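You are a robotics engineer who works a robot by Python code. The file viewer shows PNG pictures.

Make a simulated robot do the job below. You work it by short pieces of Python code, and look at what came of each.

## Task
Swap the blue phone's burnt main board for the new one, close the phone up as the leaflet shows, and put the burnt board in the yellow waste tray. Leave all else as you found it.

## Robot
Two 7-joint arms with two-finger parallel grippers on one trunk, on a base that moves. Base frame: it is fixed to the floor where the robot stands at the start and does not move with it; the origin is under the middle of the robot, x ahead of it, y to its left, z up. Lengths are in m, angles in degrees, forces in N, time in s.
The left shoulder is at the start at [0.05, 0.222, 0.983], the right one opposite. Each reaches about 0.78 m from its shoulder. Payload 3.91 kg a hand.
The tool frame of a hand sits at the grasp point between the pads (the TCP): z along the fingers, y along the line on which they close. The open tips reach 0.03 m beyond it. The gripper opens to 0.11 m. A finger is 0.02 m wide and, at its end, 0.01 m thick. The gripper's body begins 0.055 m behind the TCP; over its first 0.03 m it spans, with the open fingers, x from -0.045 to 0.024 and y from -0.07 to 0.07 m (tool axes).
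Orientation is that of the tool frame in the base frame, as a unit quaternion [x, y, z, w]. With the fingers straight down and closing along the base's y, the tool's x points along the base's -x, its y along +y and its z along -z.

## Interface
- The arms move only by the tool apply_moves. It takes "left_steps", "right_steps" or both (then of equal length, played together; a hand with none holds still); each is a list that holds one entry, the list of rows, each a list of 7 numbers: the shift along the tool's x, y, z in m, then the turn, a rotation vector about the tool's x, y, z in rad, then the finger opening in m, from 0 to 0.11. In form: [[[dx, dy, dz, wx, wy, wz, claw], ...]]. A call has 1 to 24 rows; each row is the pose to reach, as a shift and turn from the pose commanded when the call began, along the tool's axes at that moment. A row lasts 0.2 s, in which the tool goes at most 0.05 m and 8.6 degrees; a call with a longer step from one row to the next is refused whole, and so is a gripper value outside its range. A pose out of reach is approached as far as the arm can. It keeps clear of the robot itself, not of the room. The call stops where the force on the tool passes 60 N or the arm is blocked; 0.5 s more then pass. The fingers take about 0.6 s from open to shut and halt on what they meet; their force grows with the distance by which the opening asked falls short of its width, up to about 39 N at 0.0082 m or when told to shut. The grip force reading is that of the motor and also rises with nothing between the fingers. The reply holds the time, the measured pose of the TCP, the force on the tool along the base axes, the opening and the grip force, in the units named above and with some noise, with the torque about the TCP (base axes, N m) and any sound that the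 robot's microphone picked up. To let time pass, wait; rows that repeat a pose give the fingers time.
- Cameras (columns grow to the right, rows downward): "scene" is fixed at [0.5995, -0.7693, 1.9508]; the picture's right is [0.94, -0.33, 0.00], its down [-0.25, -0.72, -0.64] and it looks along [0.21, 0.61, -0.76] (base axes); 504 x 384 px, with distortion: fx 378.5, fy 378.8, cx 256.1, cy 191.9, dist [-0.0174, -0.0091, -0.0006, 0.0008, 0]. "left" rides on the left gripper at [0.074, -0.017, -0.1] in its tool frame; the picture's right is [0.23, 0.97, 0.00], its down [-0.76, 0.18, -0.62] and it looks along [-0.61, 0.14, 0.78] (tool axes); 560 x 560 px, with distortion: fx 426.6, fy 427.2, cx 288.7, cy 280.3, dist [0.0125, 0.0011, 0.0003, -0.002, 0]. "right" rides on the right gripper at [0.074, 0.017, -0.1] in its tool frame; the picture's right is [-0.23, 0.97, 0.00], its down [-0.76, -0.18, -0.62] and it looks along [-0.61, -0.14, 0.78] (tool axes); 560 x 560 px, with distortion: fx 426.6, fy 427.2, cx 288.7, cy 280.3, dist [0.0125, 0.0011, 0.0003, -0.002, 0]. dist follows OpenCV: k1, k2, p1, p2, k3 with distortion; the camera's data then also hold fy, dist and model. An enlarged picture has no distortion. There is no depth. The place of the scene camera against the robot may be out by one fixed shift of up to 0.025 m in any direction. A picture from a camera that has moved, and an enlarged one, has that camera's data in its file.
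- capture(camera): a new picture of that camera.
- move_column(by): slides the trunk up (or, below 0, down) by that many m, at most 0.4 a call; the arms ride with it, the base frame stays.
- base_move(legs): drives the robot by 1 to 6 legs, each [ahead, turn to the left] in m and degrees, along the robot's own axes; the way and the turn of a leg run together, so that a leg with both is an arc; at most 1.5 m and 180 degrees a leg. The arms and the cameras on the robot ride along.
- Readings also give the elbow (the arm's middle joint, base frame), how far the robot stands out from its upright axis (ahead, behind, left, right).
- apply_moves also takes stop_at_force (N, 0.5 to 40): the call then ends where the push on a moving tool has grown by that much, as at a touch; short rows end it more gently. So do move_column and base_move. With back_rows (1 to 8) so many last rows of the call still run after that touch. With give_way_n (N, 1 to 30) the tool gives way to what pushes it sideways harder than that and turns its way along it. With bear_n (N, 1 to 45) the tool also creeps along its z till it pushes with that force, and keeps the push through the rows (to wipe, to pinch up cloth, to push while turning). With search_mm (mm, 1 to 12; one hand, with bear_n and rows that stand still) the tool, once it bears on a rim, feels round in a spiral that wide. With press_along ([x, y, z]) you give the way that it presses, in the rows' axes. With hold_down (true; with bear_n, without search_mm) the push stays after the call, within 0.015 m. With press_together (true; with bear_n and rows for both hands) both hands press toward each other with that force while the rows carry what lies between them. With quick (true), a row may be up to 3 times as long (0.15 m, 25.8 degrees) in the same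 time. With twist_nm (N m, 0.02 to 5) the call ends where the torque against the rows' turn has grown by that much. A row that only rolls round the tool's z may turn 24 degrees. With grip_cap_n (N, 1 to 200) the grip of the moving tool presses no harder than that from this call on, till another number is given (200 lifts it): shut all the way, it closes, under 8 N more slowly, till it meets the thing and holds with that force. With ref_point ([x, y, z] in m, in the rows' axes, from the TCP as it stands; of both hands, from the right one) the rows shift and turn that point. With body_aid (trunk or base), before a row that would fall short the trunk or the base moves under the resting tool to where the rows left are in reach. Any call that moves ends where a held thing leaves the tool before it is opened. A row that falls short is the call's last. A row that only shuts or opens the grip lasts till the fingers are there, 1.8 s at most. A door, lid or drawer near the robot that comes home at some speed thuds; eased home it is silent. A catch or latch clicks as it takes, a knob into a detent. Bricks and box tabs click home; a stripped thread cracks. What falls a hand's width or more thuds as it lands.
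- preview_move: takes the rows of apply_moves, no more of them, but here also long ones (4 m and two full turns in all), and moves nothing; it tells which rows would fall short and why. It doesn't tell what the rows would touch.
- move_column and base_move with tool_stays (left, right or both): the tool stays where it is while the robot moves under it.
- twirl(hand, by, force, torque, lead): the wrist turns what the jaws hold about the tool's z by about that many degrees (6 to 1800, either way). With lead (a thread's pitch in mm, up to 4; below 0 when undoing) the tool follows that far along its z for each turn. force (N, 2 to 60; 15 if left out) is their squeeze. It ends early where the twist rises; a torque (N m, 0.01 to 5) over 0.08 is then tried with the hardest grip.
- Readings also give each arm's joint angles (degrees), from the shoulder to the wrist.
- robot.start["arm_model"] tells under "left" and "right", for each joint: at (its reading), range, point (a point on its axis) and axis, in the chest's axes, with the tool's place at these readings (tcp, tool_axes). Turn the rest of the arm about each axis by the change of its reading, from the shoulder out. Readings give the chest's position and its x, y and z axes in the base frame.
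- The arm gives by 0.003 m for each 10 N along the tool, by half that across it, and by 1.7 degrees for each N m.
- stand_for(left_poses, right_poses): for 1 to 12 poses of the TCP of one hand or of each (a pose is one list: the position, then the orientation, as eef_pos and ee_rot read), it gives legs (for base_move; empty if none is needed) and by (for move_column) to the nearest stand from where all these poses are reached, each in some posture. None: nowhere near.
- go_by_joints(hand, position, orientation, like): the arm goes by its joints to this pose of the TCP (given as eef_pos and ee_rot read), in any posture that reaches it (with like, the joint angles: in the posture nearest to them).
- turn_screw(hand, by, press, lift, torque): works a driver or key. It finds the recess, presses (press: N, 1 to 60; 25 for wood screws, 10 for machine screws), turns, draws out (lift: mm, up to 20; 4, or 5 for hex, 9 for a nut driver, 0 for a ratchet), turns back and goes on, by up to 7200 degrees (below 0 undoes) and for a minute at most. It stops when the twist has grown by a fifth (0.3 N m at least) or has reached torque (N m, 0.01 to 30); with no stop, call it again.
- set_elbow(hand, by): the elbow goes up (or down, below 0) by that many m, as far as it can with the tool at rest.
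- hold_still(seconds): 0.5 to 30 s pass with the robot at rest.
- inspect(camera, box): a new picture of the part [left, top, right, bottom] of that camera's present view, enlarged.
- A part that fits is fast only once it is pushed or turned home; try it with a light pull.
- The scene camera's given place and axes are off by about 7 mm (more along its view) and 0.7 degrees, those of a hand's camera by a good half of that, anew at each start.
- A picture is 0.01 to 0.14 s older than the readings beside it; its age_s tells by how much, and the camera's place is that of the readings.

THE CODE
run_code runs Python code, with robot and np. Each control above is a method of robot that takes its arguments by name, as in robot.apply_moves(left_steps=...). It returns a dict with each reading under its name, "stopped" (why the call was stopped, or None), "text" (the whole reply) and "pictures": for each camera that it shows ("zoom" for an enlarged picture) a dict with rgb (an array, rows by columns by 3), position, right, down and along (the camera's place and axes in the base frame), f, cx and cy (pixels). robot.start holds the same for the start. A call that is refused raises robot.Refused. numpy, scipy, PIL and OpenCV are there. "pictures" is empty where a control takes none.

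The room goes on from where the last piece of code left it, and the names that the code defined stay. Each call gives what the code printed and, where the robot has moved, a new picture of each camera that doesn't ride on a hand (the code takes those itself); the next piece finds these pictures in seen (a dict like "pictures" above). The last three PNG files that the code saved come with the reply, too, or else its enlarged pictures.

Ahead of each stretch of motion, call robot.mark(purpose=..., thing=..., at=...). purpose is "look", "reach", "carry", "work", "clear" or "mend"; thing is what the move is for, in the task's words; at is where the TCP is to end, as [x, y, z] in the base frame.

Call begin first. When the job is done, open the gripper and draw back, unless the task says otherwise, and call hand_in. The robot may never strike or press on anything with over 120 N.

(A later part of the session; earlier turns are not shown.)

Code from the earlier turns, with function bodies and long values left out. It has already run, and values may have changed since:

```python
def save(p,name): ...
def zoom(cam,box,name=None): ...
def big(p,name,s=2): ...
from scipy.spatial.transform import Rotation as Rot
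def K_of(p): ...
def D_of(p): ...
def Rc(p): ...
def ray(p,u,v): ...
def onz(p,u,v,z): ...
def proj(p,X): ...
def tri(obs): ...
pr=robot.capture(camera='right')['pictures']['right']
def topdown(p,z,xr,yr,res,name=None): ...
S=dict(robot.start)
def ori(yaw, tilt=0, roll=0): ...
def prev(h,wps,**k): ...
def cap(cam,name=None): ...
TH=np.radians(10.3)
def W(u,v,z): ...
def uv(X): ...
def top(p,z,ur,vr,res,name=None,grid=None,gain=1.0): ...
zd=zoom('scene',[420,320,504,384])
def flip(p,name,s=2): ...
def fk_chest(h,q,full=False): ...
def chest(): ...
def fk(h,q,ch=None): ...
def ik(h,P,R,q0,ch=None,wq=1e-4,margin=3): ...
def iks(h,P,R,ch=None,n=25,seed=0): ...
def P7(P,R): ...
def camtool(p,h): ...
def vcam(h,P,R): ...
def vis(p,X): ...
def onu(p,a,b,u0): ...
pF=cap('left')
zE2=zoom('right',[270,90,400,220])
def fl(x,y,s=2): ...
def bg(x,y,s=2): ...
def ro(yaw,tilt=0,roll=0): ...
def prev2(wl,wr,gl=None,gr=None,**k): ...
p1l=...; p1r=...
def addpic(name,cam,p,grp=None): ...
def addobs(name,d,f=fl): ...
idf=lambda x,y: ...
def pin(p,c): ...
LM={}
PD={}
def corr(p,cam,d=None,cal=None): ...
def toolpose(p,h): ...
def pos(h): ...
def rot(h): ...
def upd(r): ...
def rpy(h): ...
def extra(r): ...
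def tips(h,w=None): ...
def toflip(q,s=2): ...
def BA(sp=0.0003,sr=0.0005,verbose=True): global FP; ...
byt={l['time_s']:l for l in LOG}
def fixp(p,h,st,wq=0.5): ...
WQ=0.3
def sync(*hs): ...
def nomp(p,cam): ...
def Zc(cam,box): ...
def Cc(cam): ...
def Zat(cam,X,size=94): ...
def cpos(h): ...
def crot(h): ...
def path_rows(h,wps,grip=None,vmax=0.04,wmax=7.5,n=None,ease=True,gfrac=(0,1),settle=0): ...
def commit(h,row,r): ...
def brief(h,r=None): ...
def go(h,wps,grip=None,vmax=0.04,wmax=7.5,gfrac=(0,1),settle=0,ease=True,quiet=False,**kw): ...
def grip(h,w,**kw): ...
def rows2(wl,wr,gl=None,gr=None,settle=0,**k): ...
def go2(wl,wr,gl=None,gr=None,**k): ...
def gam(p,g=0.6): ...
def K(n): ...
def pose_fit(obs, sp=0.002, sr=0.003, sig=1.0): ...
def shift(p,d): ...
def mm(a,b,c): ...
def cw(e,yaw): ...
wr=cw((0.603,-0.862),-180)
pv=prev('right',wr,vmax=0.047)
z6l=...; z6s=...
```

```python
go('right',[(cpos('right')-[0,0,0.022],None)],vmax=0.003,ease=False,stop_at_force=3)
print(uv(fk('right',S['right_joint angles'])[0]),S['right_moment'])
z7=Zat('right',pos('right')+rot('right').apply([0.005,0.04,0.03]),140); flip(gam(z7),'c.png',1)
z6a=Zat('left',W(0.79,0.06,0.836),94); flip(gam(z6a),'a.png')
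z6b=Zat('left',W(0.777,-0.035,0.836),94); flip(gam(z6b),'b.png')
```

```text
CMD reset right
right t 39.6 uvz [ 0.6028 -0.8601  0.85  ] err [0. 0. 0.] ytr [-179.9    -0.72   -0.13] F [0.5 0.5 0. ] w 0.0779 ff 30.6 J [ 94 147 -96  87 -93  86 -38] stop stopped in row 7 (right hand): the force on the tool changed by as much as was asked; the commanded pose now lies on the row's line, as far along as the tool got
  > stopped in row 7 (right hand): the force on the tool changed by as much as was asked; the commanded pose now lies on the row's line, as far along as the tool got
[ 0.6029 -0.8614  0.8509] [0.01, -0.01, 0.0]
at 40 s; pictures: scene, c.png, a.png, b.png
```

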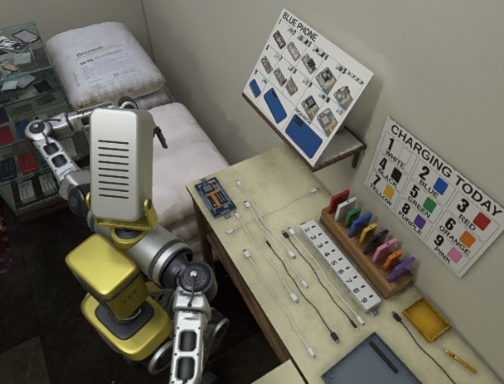

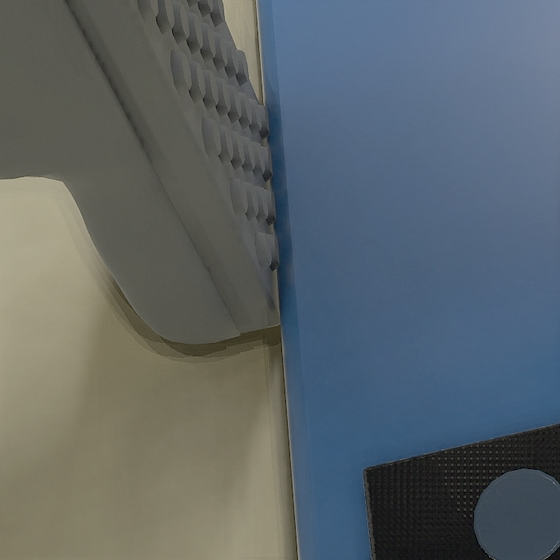

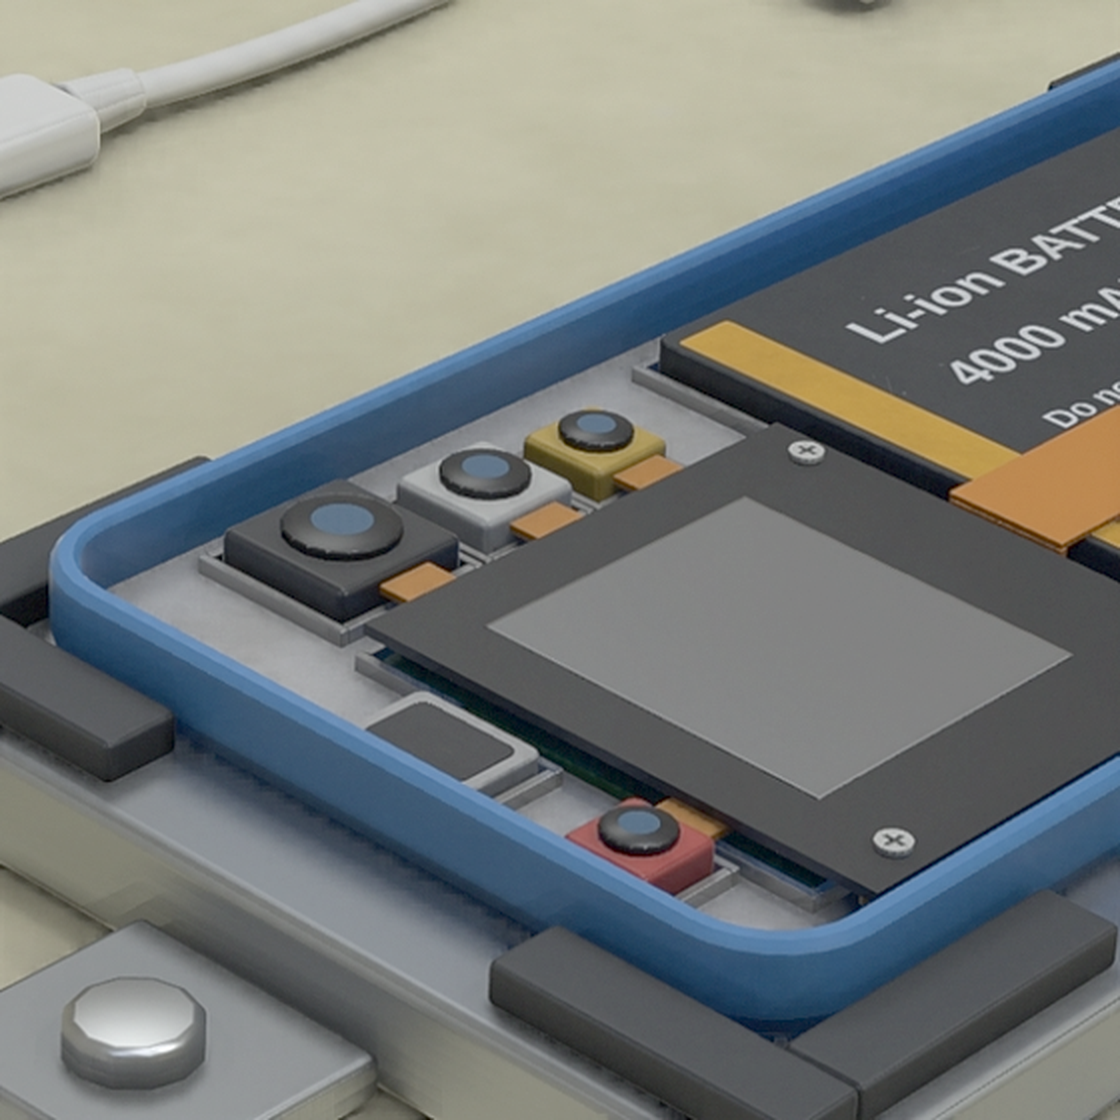

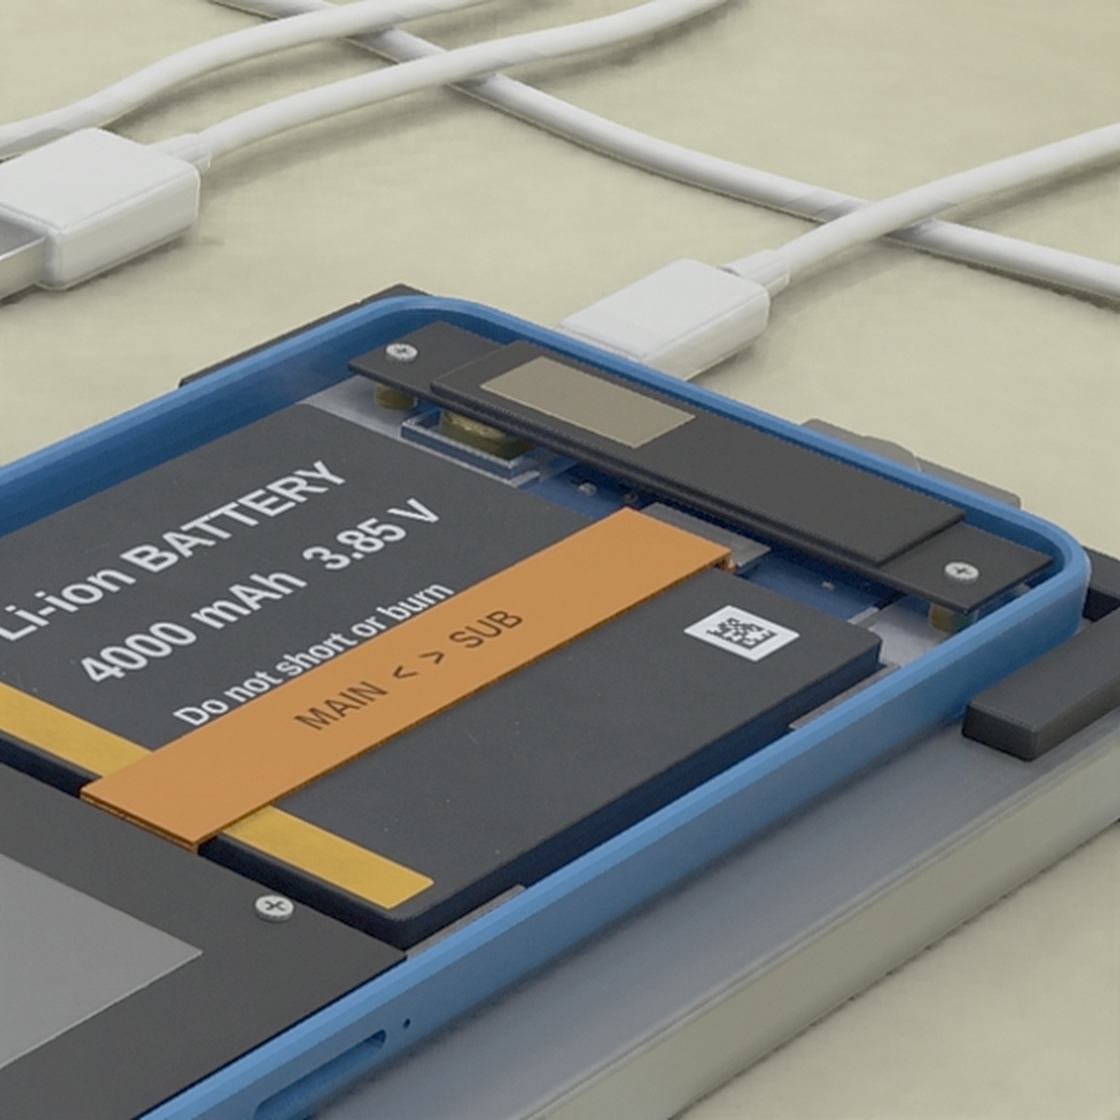

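```python
COVER_PUT=(pos('right'),rot('right'),cpos('right'),crot('right'))
# refine left pose on jig landmarks
d,r_=pose_fit([(z6l,LM['boltL'],*fl(99,855))],sp=0.001,sr=0.001); print(uv(d[:3]),r_)
L6=shift(z6l,d)
d2,r_=pose_fit([(z6s,LM['boltL'],*bg(378,210)),(z6s,LM['boltR'],*bg(664,637)),(z6s,LM['corner'],*bg(162,273))],sp=0.001,sr=0.001); print(uv(d2[:3]),r_)
S6=shift(z6s,d2)
pts=dict(scr1=((574,743),(342,304)),scr2=((731,598),(415,374)),scr3=((520,499),(507,335)),scr4=((811,251),(695,499)),
 g1=((322,610),(454,262)),g2=((528,718),(365,300)),g3=((686,630),(404,358)),g4=((482,528),(495,320)),
 sh1=((244,613),(460,245)),sh2=((561,777),(327,300)),sh3=((815,625),(389,394)),
 fx1=((610,518),(480,355)),fx2=((680,559),(449,368)),fx3=((1019,382),(555,531)),fx4=((950,348),(587,518)),
 y1=((440,429),(572,330)),y2=((813,599),(412,398)),y3=((832,587),(419,411)),y4=((467,418),(580,342)),qr=((1023,430),(514,517)),
 cM=((227,545),(506,247)),cW=((319,513),(520,277)),cY=((387,485),(534,301)),cR=((413,734),(366,268)),ear=((297,679),(418,251)))
for k,(a,b) in pts.items():
    X,e=tri([(L6,*fl(*a)),(S6,*bg(*b))]); print(k,(uv(X)*1000).round(1),e)
top(S6,0.836,[0.72,0.835],[-0.08,0.11],0.00018,'a.png',grid=0.01,gain=1.5)
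top(L6,0.836,[0.72,0.835],[-0.08,0.11],0.00018,'b.png',grid=0.01,gain=1.5);
```

```text
[0.0005 0.0004 0.0001] [[0.0057 0.0017]]
[-0.0005 -0.0006 -0.0001] [[-0.4189  0.0253]
 [ 0.0029  0.2315]
 [ 0.3193 -0.4769]]
scr1 [745.8  74.9 838.7] [0.0002, 0.0002]
scr2 [753.7  36.2 838.5] [0.0001, 0.0001]
scr3 [786.8  36.2 838.4] [0.0001, 0.0001]
scr4 [808.2 -54.6 838.4] [0.0001, 0.0001]
g1 [785.5  73.4 837.8] [0.0004, 0.0004]
g2 [753.4  73.5 837.7] [0.0001, 0.0001]
g3 [753.7  44.8 837.6] [0.0002, 0.0002]
g4 [786.2  44.3 837.7] [0.0004, 0.0004]
sh1 [791.1  80.  837.2] [0.0, 0.0]
sh2 [742.9  80.  837.7] [0.0002, 0.0002]
sh3 [743.2  33.2 838.1] [0.0001, 0.0001]
fx1 [775.3  32.5 839. ] [0.0, 0.0]
fx2 [764.2  32.9 838.3] [0.0003, 0.0003]
fx3 [764.3 -43.1 837.4] [0.0001, 0.0001]
fx4 [775.7 -43.6 837.9] [0.0004, 0.0004]
y1 [806.7  28.4 837.5] [0.0003, 0.0003]
y2 [748.2  27.8 837.9] [0.0007, 0.0007]
y3 [748.5  22.6 837.1] [0.0002, 0.0002]
y4 [806.8  22.8 837.1] [0.0004, 0.0004]
qr [755.9 -31.4 837.2] [0.0, 0.0]
cM [803.4  70.9 837.8] [0.0002, 0.0002]
cW [801.6  56.8 837.8] [0.0002, 0.0002]
cY [801.   45.2 837.8] [0.0002, 0.0002]
cR [759.5  85.8 838. ] [0.0001, 0.0001]
ear [777.9  85.1 836.5] [0.0002, 0.0002]
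at 40 s; pictures: a.png, b.png
```

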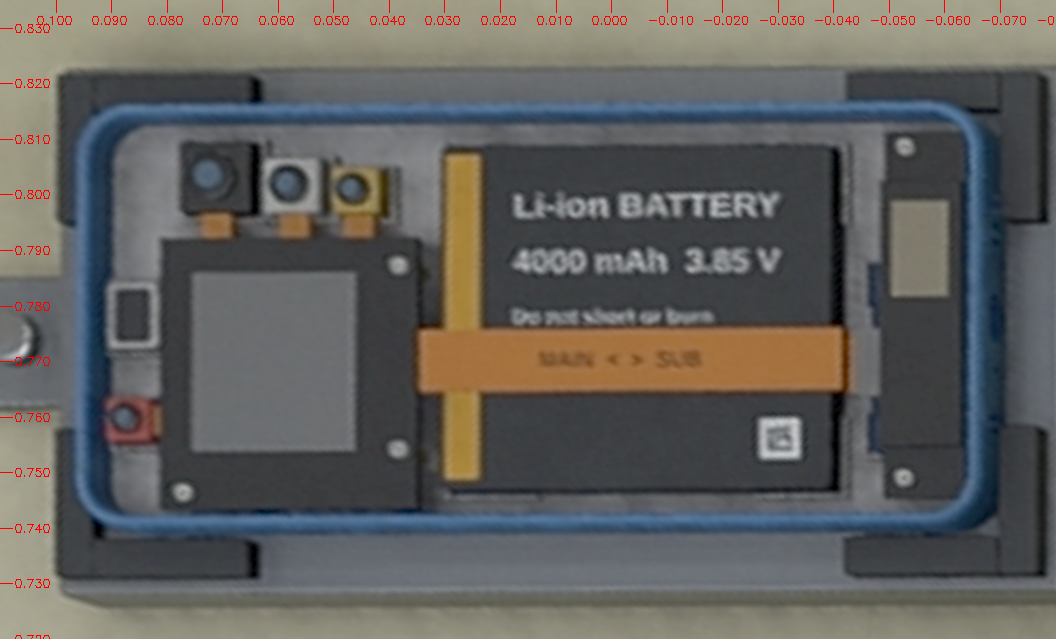

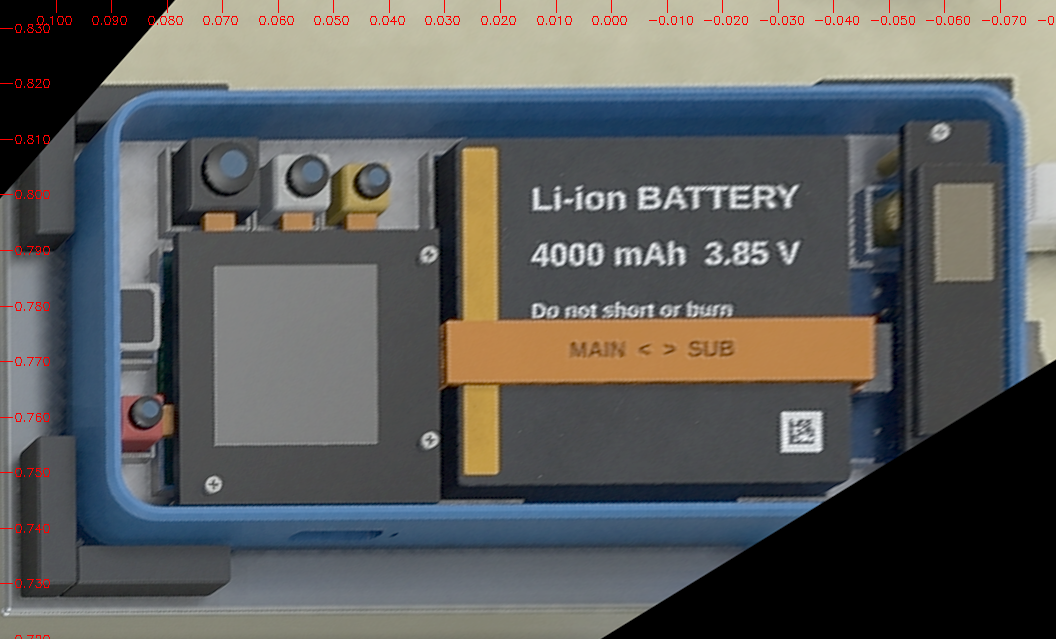

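```python
print(S['left_joint angles'],uv(fk('left',S['left_joint angles'])[2][5]))
for P,R in [(W(0.46,0.46,1.22),ro(-35,-100)),(W(0.42,0.45,1.22),ro(-35,-95)),(W(0.42,0.48,1.2),ro(-45,-95))]:
    pv=vcam('left',P,R); print(uv(pv['position']),uv(pv['along']))
    prev('left',[(P,R)],wmax=8.2)
```

```text
[-32.2, 101.6, 36.8, 109.0, 117.7, -80.1, -59.6] [0.5991 0.2857 1.1397]
[0.5418 0.3818 1.2745] [-0.6366  0.6192 -0.4597]
16 every row is in reach
[0.4975 0.3748 1.2841] [-0.6011  0.5943 -0.5343]
15 every row is in reach
[0.4833 0.3925 1.2641] [-0.4887  0.6897 -0.5343]
15 every row is in reach
at 40 s; pictures: scene
```

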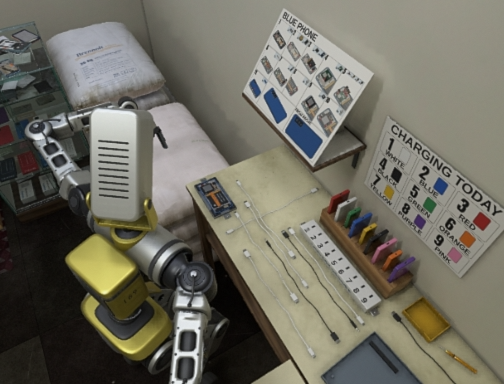

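```python
robot.mark(purpose='clear',thing='back cover',at=list(W(0.603,-0.862,0.88)))
go('right',[(cpos('right')+[0,0,0.001],None)],grip=0.092,grip_cap_n=200)
wl=[(W(0.46,0.46,1.22),ro(-28,-100))]
c=cpos('right')
wr=[(c+[0,0,0.04],ro(-178)),(W(0.78,-0.80,0.96),ro(-115)),(W(0.975,-0.73,0.975),ro(-45))]
pv=prev2(wl,wr,wmax=8.0)
if 'every row' in pv['text']:
    robot.mark(purpose='look',thing='screwdriver and other tools',at=list(wr[-1][0]))
    go2(wl,wr,gr=0.11,wmax=8.0,settle=1)
    p8l=Cc('left'); big(gam(p8l,0.8),'a.png'); p8r=Cc('right'); flip(p8r,'b.png')
```

```text
right t 40.3 uvz [ 0.6026 -0.8611  0.8528] err [-0.2 -1.   1.8] ytr [-179.85   -0.7    -0.17] F [-0.8 -0.5 -0.7] w 0.0918 ff 0.0 J [ 94 147 -96  87 -93  86 -38] stop None
18 every row is in reach
left t 44.6 uvz [0.4593 0.4611 1.2215] err [-0.7  1.1  1.5] ytr [-27.98 -99.87  -0.14] F [-0.1 -0.4 -1. ] w 0.11 ff 0.1 J [ -25  147  -14   82   66 -114  -66] stop None
right t 44.6 uvz [ 0.9768 -0.7313  0.9738] err [ 1.8 -1.3 -1.2] ytr [-44.85  -0.03  -0.14] F [0.6 0.1 0.1] w 0.11 ff 0.1 J [  82   80  -57   50 -108  108 -146] stop None
at 45 s; pictures: scene, a.png, b.png
```

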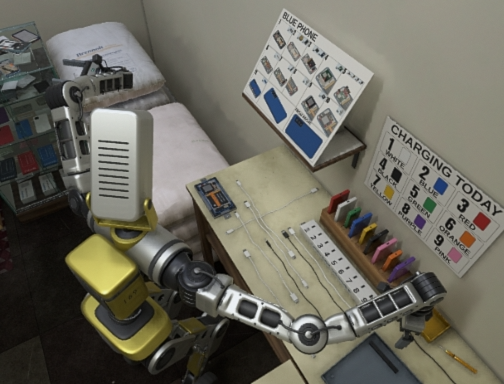

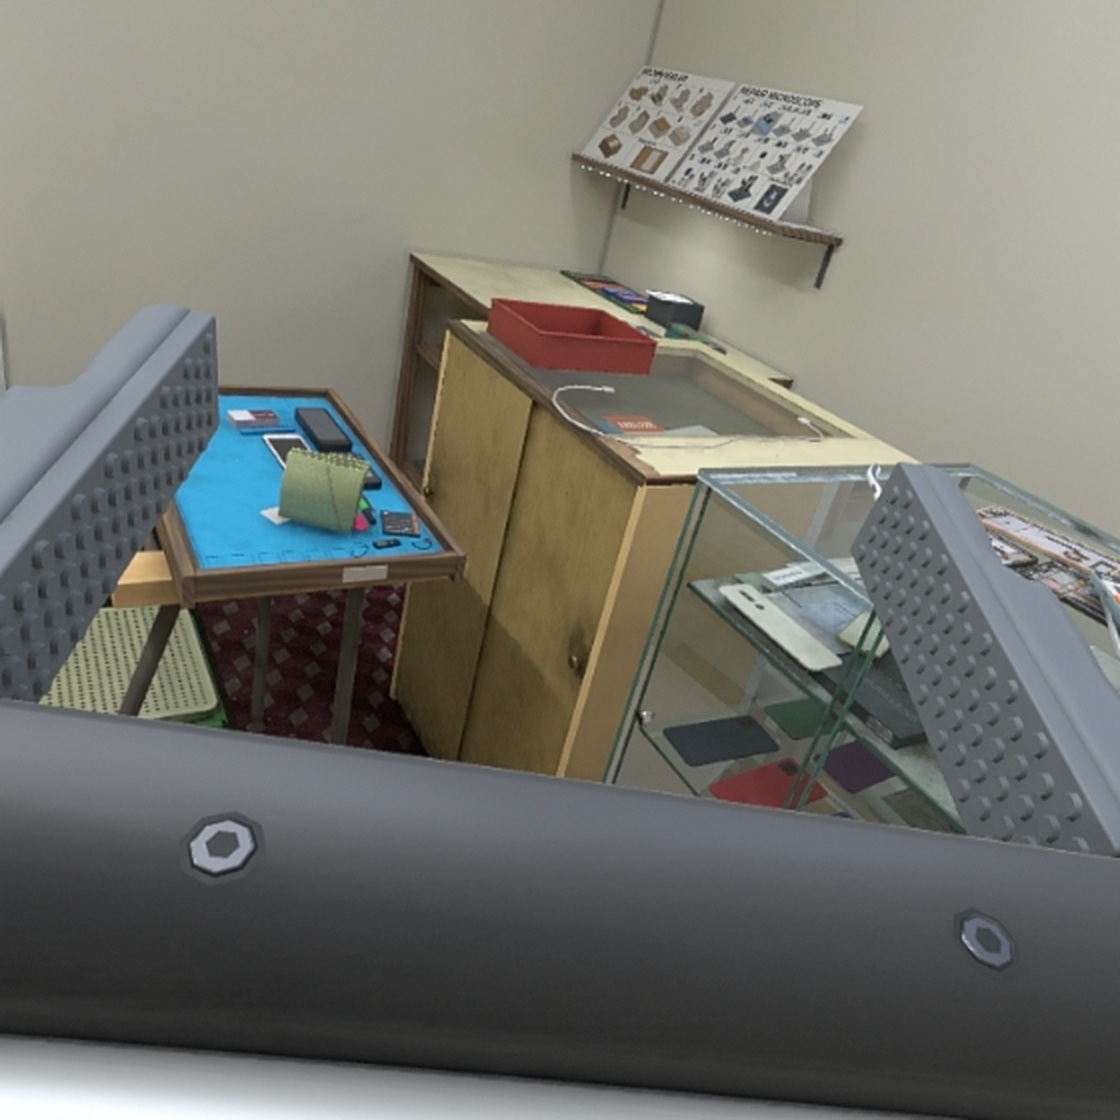

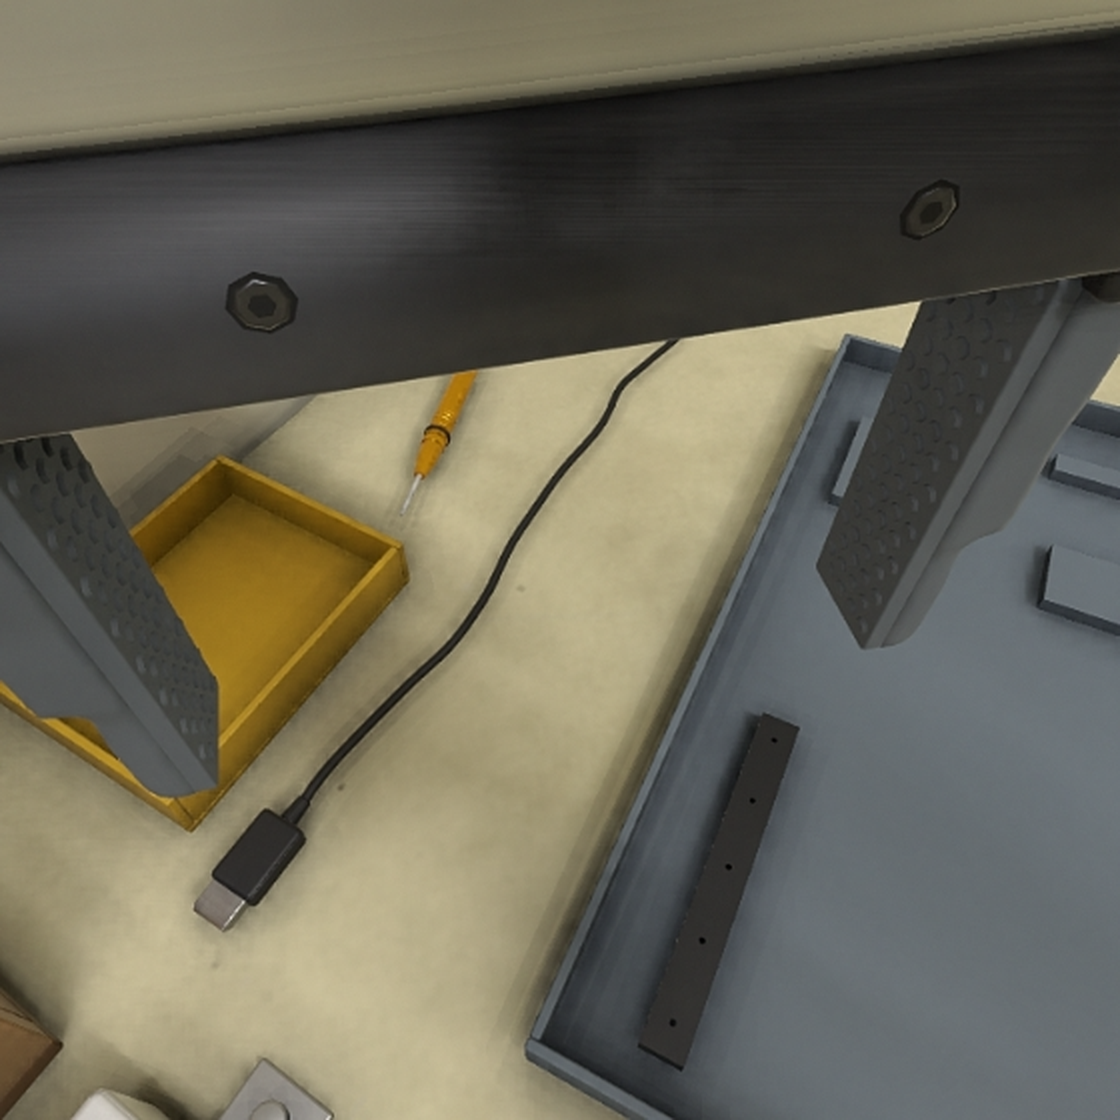

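```python
z8a=Zc('left',[270,110,364,204]); big(gam(z8a,0.8),'a.png')
z8b=Zc('left',[90,170,250,330]); big(gam(z8b,0.8),'b.png')
z8c=Zc('right',[295,290,389,384]); flip(gam(z8c,0.8),'c.png')
```

```text
at 45 s; pictures: a.png, b.png, c.png
```

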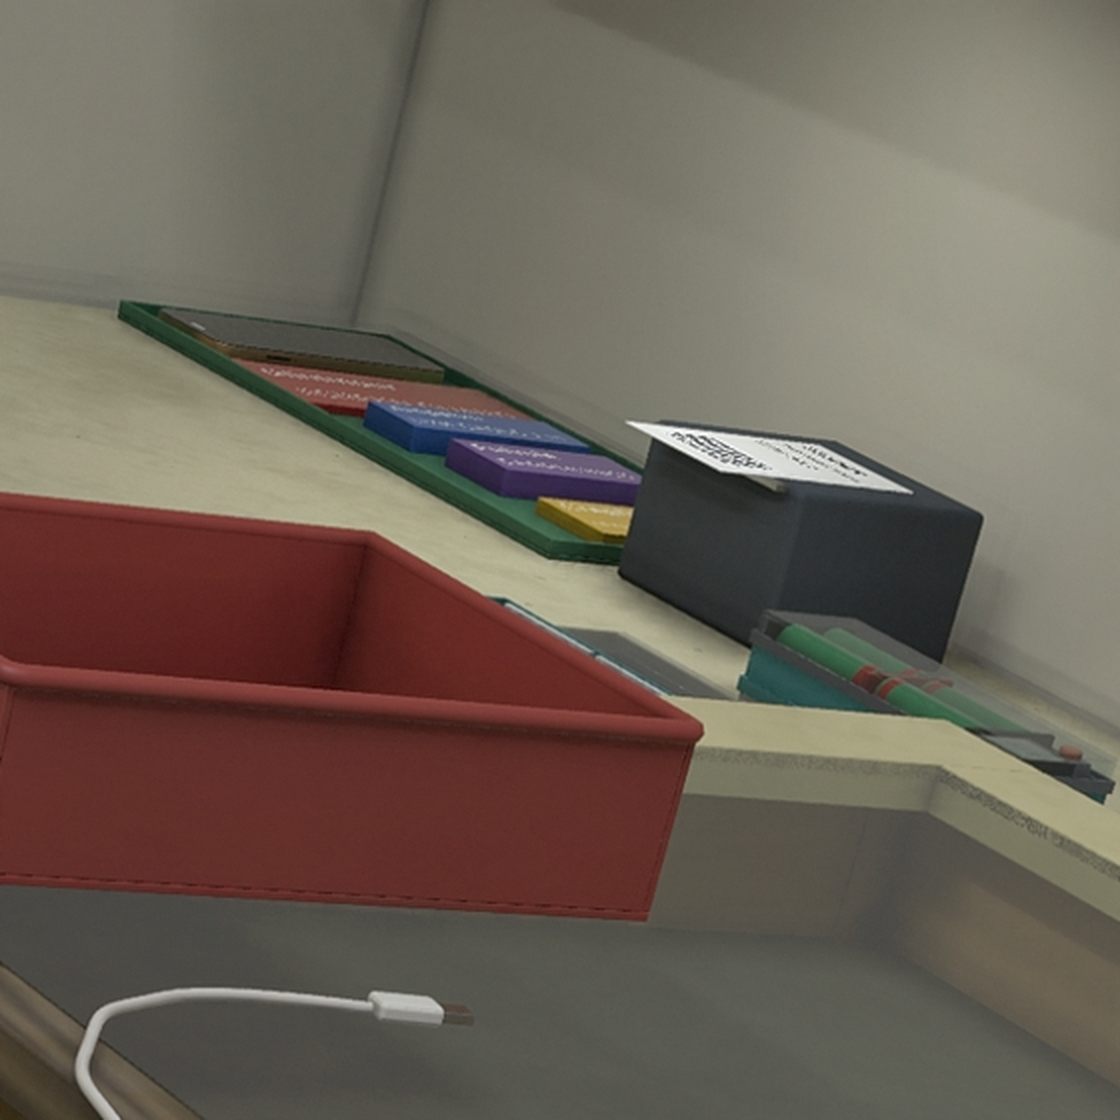

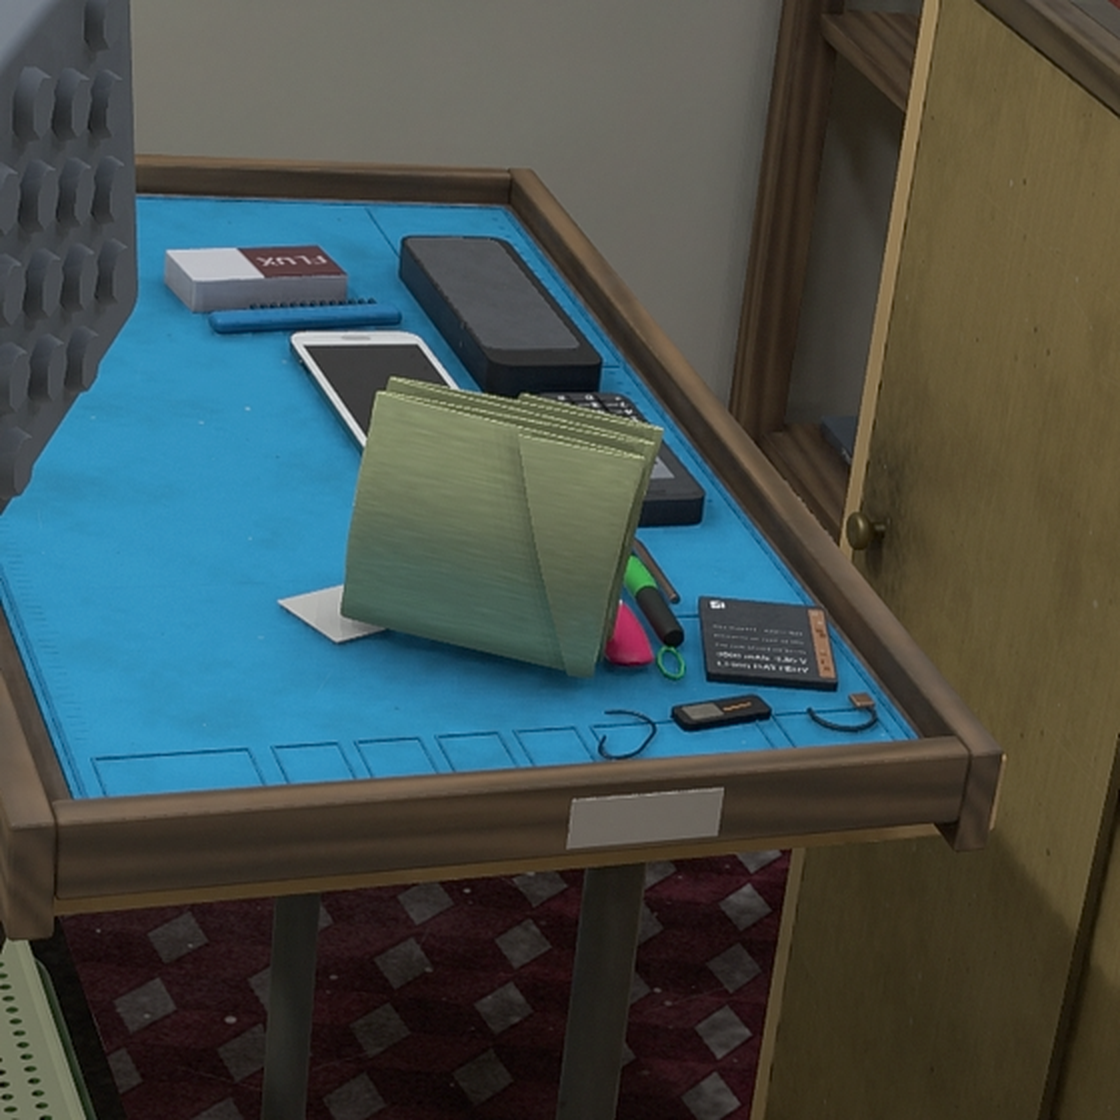

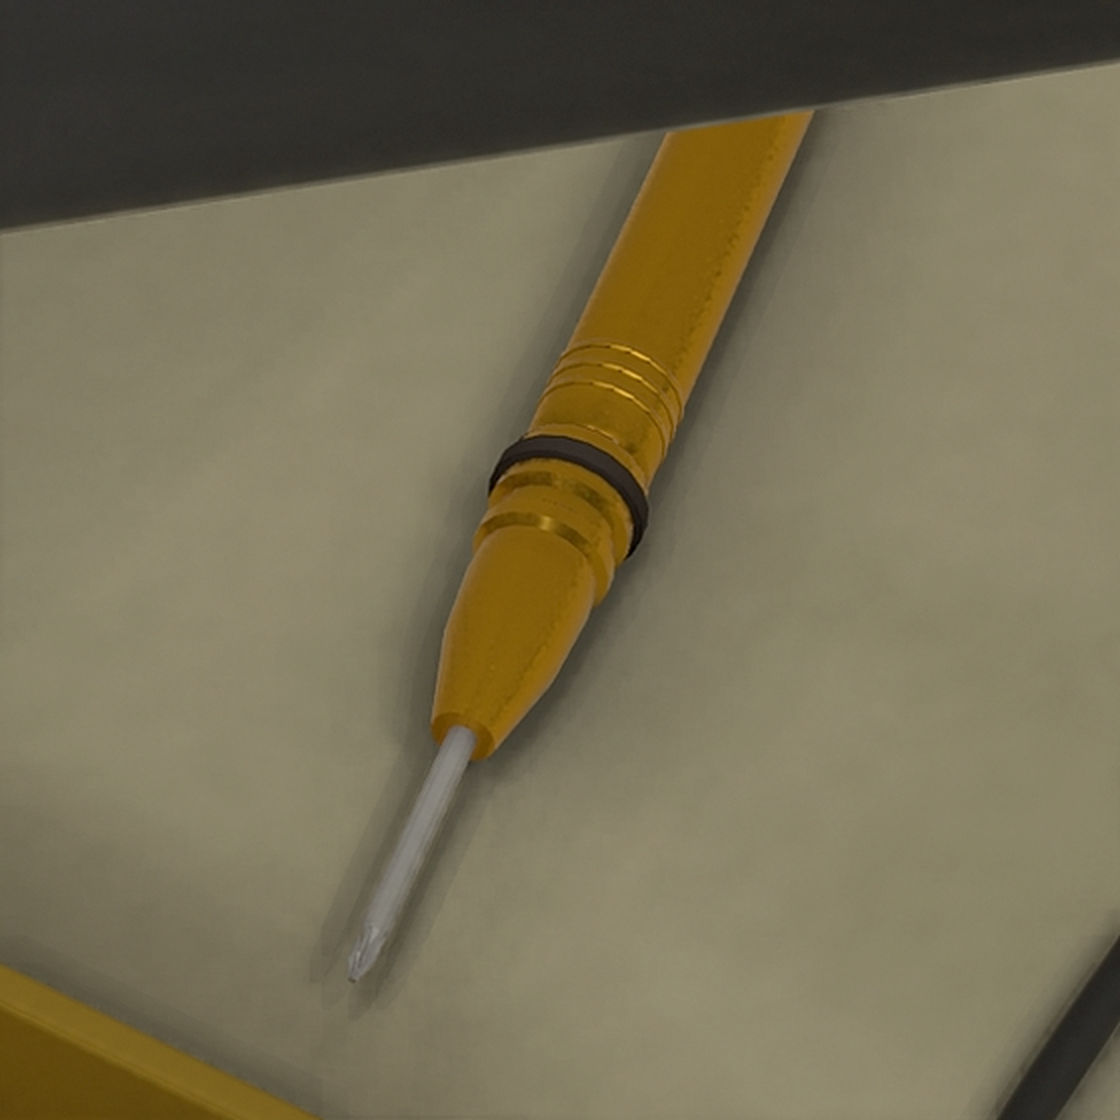

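```python
zE2c=corr(fixp(zE2,'right',byt[17.2],WQ),'right',PD['zE']); zdc=corr(zd,'scene')
d,r_=pose_fit([(p8r,LM[k],*fl(*xy)) for k,xy in dict(H1=(673,1023),H2=(702,940),H3=(728,867),H4=(752,800),H5=(774,740)).items()],sp=0.001,sr=0.001,sig=2); print(uv(d[:3]),r_)
for k in('H1','H2','H3','H4','H5','nb1','nb2','nb3','nb4'): print(k,(uv(LM[k])*1000).round(1))
z8c_=shift(z8c,d); p8r_=shift(p8r,d)
for n,o in dict(tip=[(zE2c,*fl(720,446)),(zdc,*bg(225,303)),(z8c_,*fl(352,979))],nose=[(zE2c,*fl(721,364)),(zdc,*bg(309,360)),(z8c_,*fl(462,737))],ring=[(zE2c,*fl(723,288)),(zdc,*bg(398,425)),(z8c_,*fl(568,510))],cap=[(zE2c,*fl(729,77)),(zdc,*bg(672,619))],
   y1=[(zE2c,*fl(765,473)),(zdc,*bg(101,264)),(p8r_,*fl(403,546))],y2=[(zE2c,*fl(340,418)),(zdc,*bg(362,63)),(p8r_,*fl(218,457))]).items():
    X,e=tri(o); print(n,(uv(X)*1000).round(1),e)
for xy in[(592,0),(352,415)]: print('wall',uv(onz(zE2c,*fl(*xy),0.82)))
for xy in[(372,85),(995,760)]: print('wall',uv(onz(zdc,*bg(*xy),0.82)))
top(zdc,0.8265,[1.05,1.19],[-0.98,-0.78],0.0002,'a.png',grid=0.01,gain=1.4)
top(p8r_,0.822,[0.85,1.2],[-1.0,-0.62],0.0004,'b.png',grid=0.02);
```

```text
[ 0.0001 -0.0019  0.0029] [[ 0.104   0.0308]
 [-0.0408 -0.1908]
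 [ 0.0157  0.1429]
 [-0.0165 -0.034 ]
 [-0.083   0.111 ]]
H1 [ 930.7 -721.6  831.6]
H2 [ 932.7 -743.5  831.9]
H3 [ 934.9 -765.5  832. ]
H4 [ 936.8 -787.4  832.1]
H5 [ 938.7 -809.3  832.5]
nb1 [ 826.1 -963.4  832.1]
nb2 [ 828.7 -999.7  834. ]
nb3 [  787.1 -1003.9   834.5]
nb4 [ 783.4 -966.1  833.4]
tip [1098.4 -825.   828.3] [0.0002, 0.0005, 0.0007]
nose [1105.1 -845.6  829.6] [0.0, 0.0003, 0.0004]
ring [1112.5 -867.7  829.1] [0.0001, 0.0004, 0.0004]
cap [1133.7 -932.4  830.1] [0.0002, 0.0002]
y1 [1076.  -803.3  843.8] [0.0036, 0.006, 0.0024]
y2 [1165.6 -800.8  845.7] [0.0005, 0.0004, 0.0001]
wall [ 1.1815 -0.966   0.82  ]
wall [ 1.1801 -0.8265  0.82  ]
wall [ 1.1793 -0.8048  0.82  ]
wall [ 1.1808 -0.9933  0.82  ]
at 45 s; pictures: a.png, b.png
```

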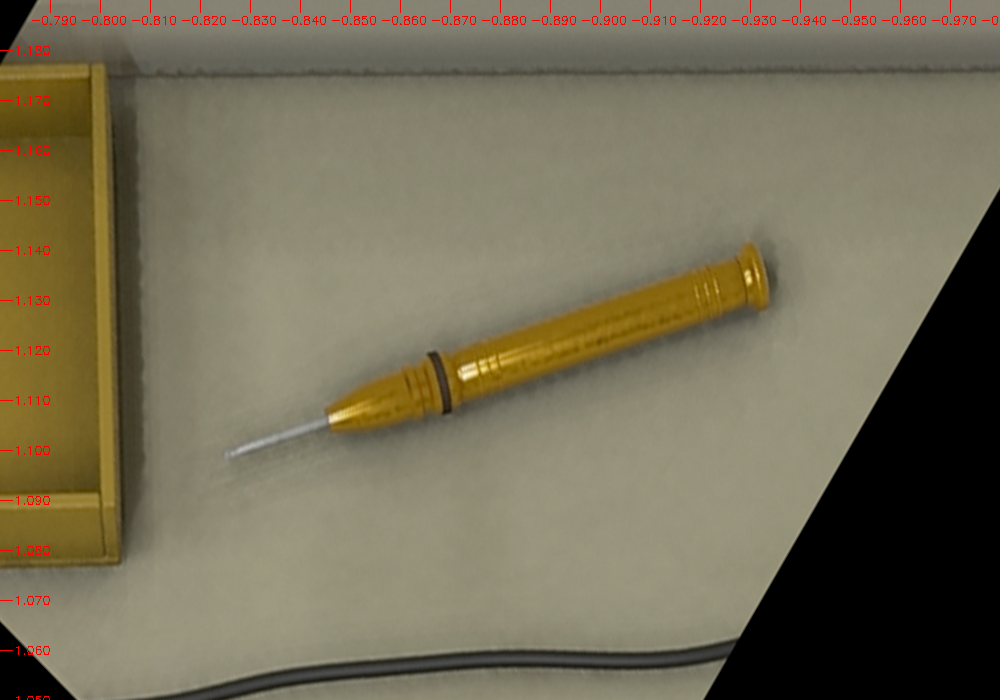

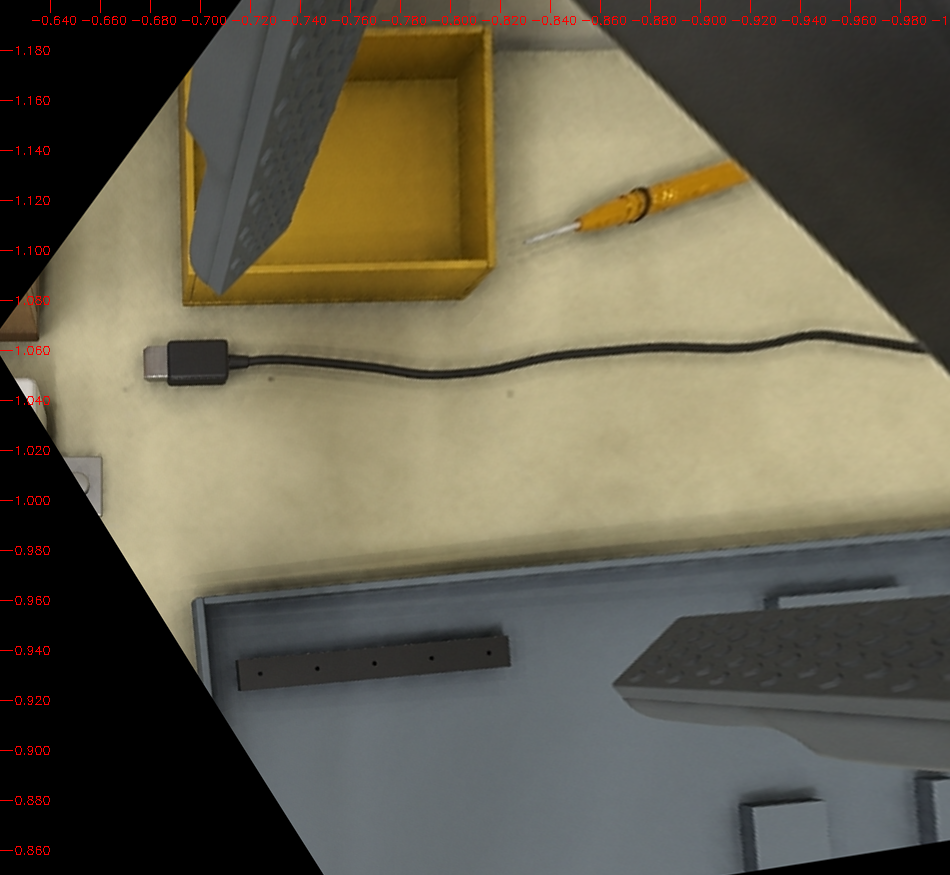

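```python
DRV=dict(tip=W(1.0984,-0.8245,0.8265),cap=W(1.1337,-0.932,0.8265))
ax=(DRV['cap']-DRV['tip']); ax/=np.linalg.norm(ax)
def stand_now():
    x,y,hd=S['robot x, y, heading']; return uv([x,y,0])[:2],hd-np.degrees(TH)
def sim_legs(legs):
    (u,v),th=stand_now(); out=[]
    for L,T in legs:
        for i in range(20):
            a=np.radians(th+T/40); u+=L/20*np.cos(a); v+=L/20*np.sin(a); th+=T/20; out.append((u,v,th))
    return np.array(out)
print(stand_now())
for pitch,roll in((0,15),(20,15),(30,15),(30,10)):
    R=ro(-71.8,pitch,roll); g=DRV['tip']+ax*0.072; P=g-0.024*R.apply([0,0,1]); print(pitch,roll,uv(R.apply([0,0,1])))
    r=robot.stand_for(right_poses=[P7(P,R),P7(W(0.805,-0.983,0.858),ro(5-180))]); print(r['text'])
    if r.get('legs'): print(sim_legs(r['legs'])[-1])
zz2=Zc('scene',[40,220,256,384]); big(gam(zz2,0.55),'a.png')
```

```text
(array([ 0.4099, -0.2283]), np.float64(21.8))
0 15 [ 0.2459  0.0808 -0.9659]
legs: None
by: None
20 15 [ 0.3379 -0.2489 -0.9077]
legs: None
by: None
30 15 [ 0.3691 -0.405  -0.8365]
legs: None
by: None
30 10 [ 0.299  -0.428  -0.8529]
legs: None
by: None
at 45 s; pictures: scene, a.png
```

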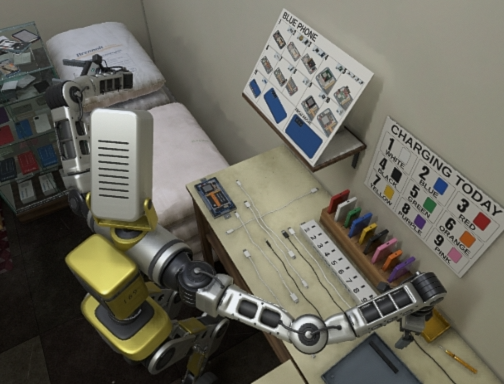

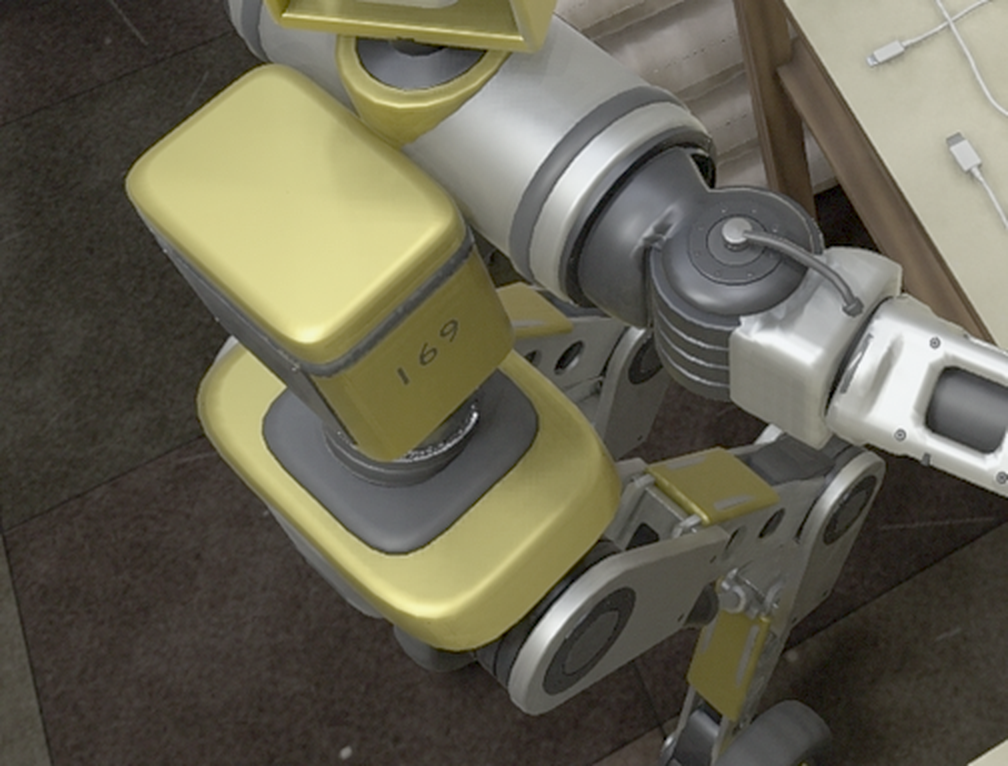

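```python
def torob(X):
    x,y,hd=S['robot x, y, heading']; return Rot.from_euler('z',-hd,degrees=True).apply(np.array(X)-[x,y,0])
for z in (0.7,0.75,0.8,0.85,0.9):
    print(z,[torob(onz(zz2,*bg(*xy),z))[:2].round(3) for xy in[(430,615),(205,385),(612,490),(530,690),(585,630)]])
for z in (0.35,0.4,0.45,0.5): print('knee',z,[torob(onz(zz2,*bg(*xy),z))[:2].round(3) for xy in[(848,505),(884,470)]])
print('wheel',torob(onz(zz2,*bg(785,705),0.2)))
pp1l=corr(fixp(p1l,'left',byt[20.6],WQ),'left'); pp1r=corr(fixp(p1r,'right',byt[20.6],WQ),'right')
X,e=tri([(pp1l,*fl(925,940)),(pp1r,*fl(893,905))]); print('left knee hub',torob(X),e)
pFc=corr(fixp(pF,'left',byt[17.2],WQ),'left')
X,e=tri([(pp1l,*fl(529,1050)),(corr(pr,'right'),521,124)]); print('shelf',uv(X),e)
for P,R in [(W(0.805,-0.983,0.858),ro(5-180)),(W(0.805,-0.983,0.858),ro(5))]+[(DRV['tip']+ax*s-0.024*ro(-71.8,p,r_).apply([0,0,1]),ro(-71.8,p,r_)) for s,p,r_ in((0.072,30,15),(0.055,35,15),(0.055,40,20),(0.012,45,10))]:
    r=robot.stand_for(right_poses=[P7(P,R)]); print(r['text'].replace('\n',' '), sim_legs(r['legs'])[-1] if r.get('legs') else '')
```

```text
0.7 [array([-0.15 , -0.058]), array([-0.145,  0.208]), array([-0.01 , -0.094]), array([-0.14, -0.15]), array([-0.09, -0.15])]
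0.75 [array([-0.152, -0.079]), array([-0.148,  0.176]), array([-0.018, -0.114]), array([-0.142, -0.167]), array([-0.094, -0.168])]
0.8 [array([-0.154, -0.101]), array([-0.15 ,  0.144]), array([-0.025, -0.134]), array([-0.145, -0.185]), array([-0.099, -0.186])]
0.85 [array([-0.156, -0.122]), array([-0.152,  0.112]), array([-0.033, -0.154]), array([-0.147, -0.203]), array([-0.103, -0.204])]
0.9 [array([-0.158, -0.144]), array([-0.154,  0.08 ]), array([-0.04 , -0.174]), array([-0.15 , -0.221]), array([-0.107, -0.222])]
knee 0.35 [array([ 0.168, -0.135]), array([ 0.213, -0.14 ])]
knee 0.4 [array([ 0.156, -0.15 ]), array([ 0.201, -0.154])]
knee 0.45 [array([ 0.145, -0.164]), array([ 0.188, -0.169])]
knee 0.5 [array([ 0.134, -0.179]), array([ 0.175, -0.183])]
wheel [ 0.0235 -0.1702  0.2   ]
left knee hub [0.2621 0.167  0.6928] [0.0235, 0.0235]
shelf [0.7264 0.0803 0.5184] [0.0021, 0.0021]
legs: [[0.0, -90.0], [0.075, 0.0], [0.0, 90.0]] by: 0.0 [ 0.4377 -0.2979 21.8   ]
legs: [[0.0, -90.0], [0.075, 0.0], [0.0, 90.0]] by: 0.0 [ 0.4377 -0.2979 21.8   ]
legs: None by: None 
legs: [[0.0, -90.0], [0.075, 0.0], [0.0, 105.0]] by: -0.1 [ 0.4377 -0.2979 36.8   ]
legs: [[0.0, -90.0], [0.075, 0.0], [0.0, 105.0]] by: -0.1 [ 0.4377 -0.2979 36.8   ]
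legs: [[0.0, -90.0], [0.075, 0.0], [0.0, 105.0]] by: -0.1 [ 0.4377 -0.2979 36.8   ]
at 45 s; pictures: scene
```

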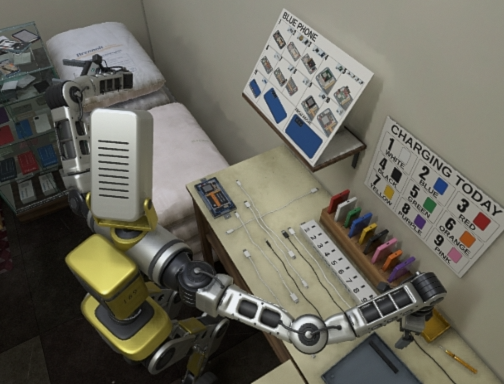

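```python
wl=[(W(0.66,0.28,1.04),ro(-20,-35)),(W(0.785,0.06,0.915),ro(0))]
wr=[(W(0.80,-0.62,1.0),ro(-100))]
pv=prev2(wl,wr,wmax=8.0)
if 'every row' in pv['text']:
    robot.mark(purpose='reach',thing='inside of the blue phone',at=list(wl[-1][0]))
    go2(wl,wr,wmax=8.0,settle=1)
    p9=Cc('left'); flip(gam(p9,0.8),'a.png')
    z9=Zat('left',W(0.777,0.06,0.836),210); flip(gam(z9),'b.png')
```

```text
16 left hand would fall short: row 1, 2, 3, 4, 5, 6, 7, 8, 9, 10, 11, 12, 13, 14, 15, 16 (row 1: joint 2, 6 at its end (1 is at the shoulder); short by 0.024 m and 4.0 degrees; another posture of the arm reaches the last pose; with body_aid the robot looks for a place from which the rows are in reach)
at 45 s; pictures: scene
```

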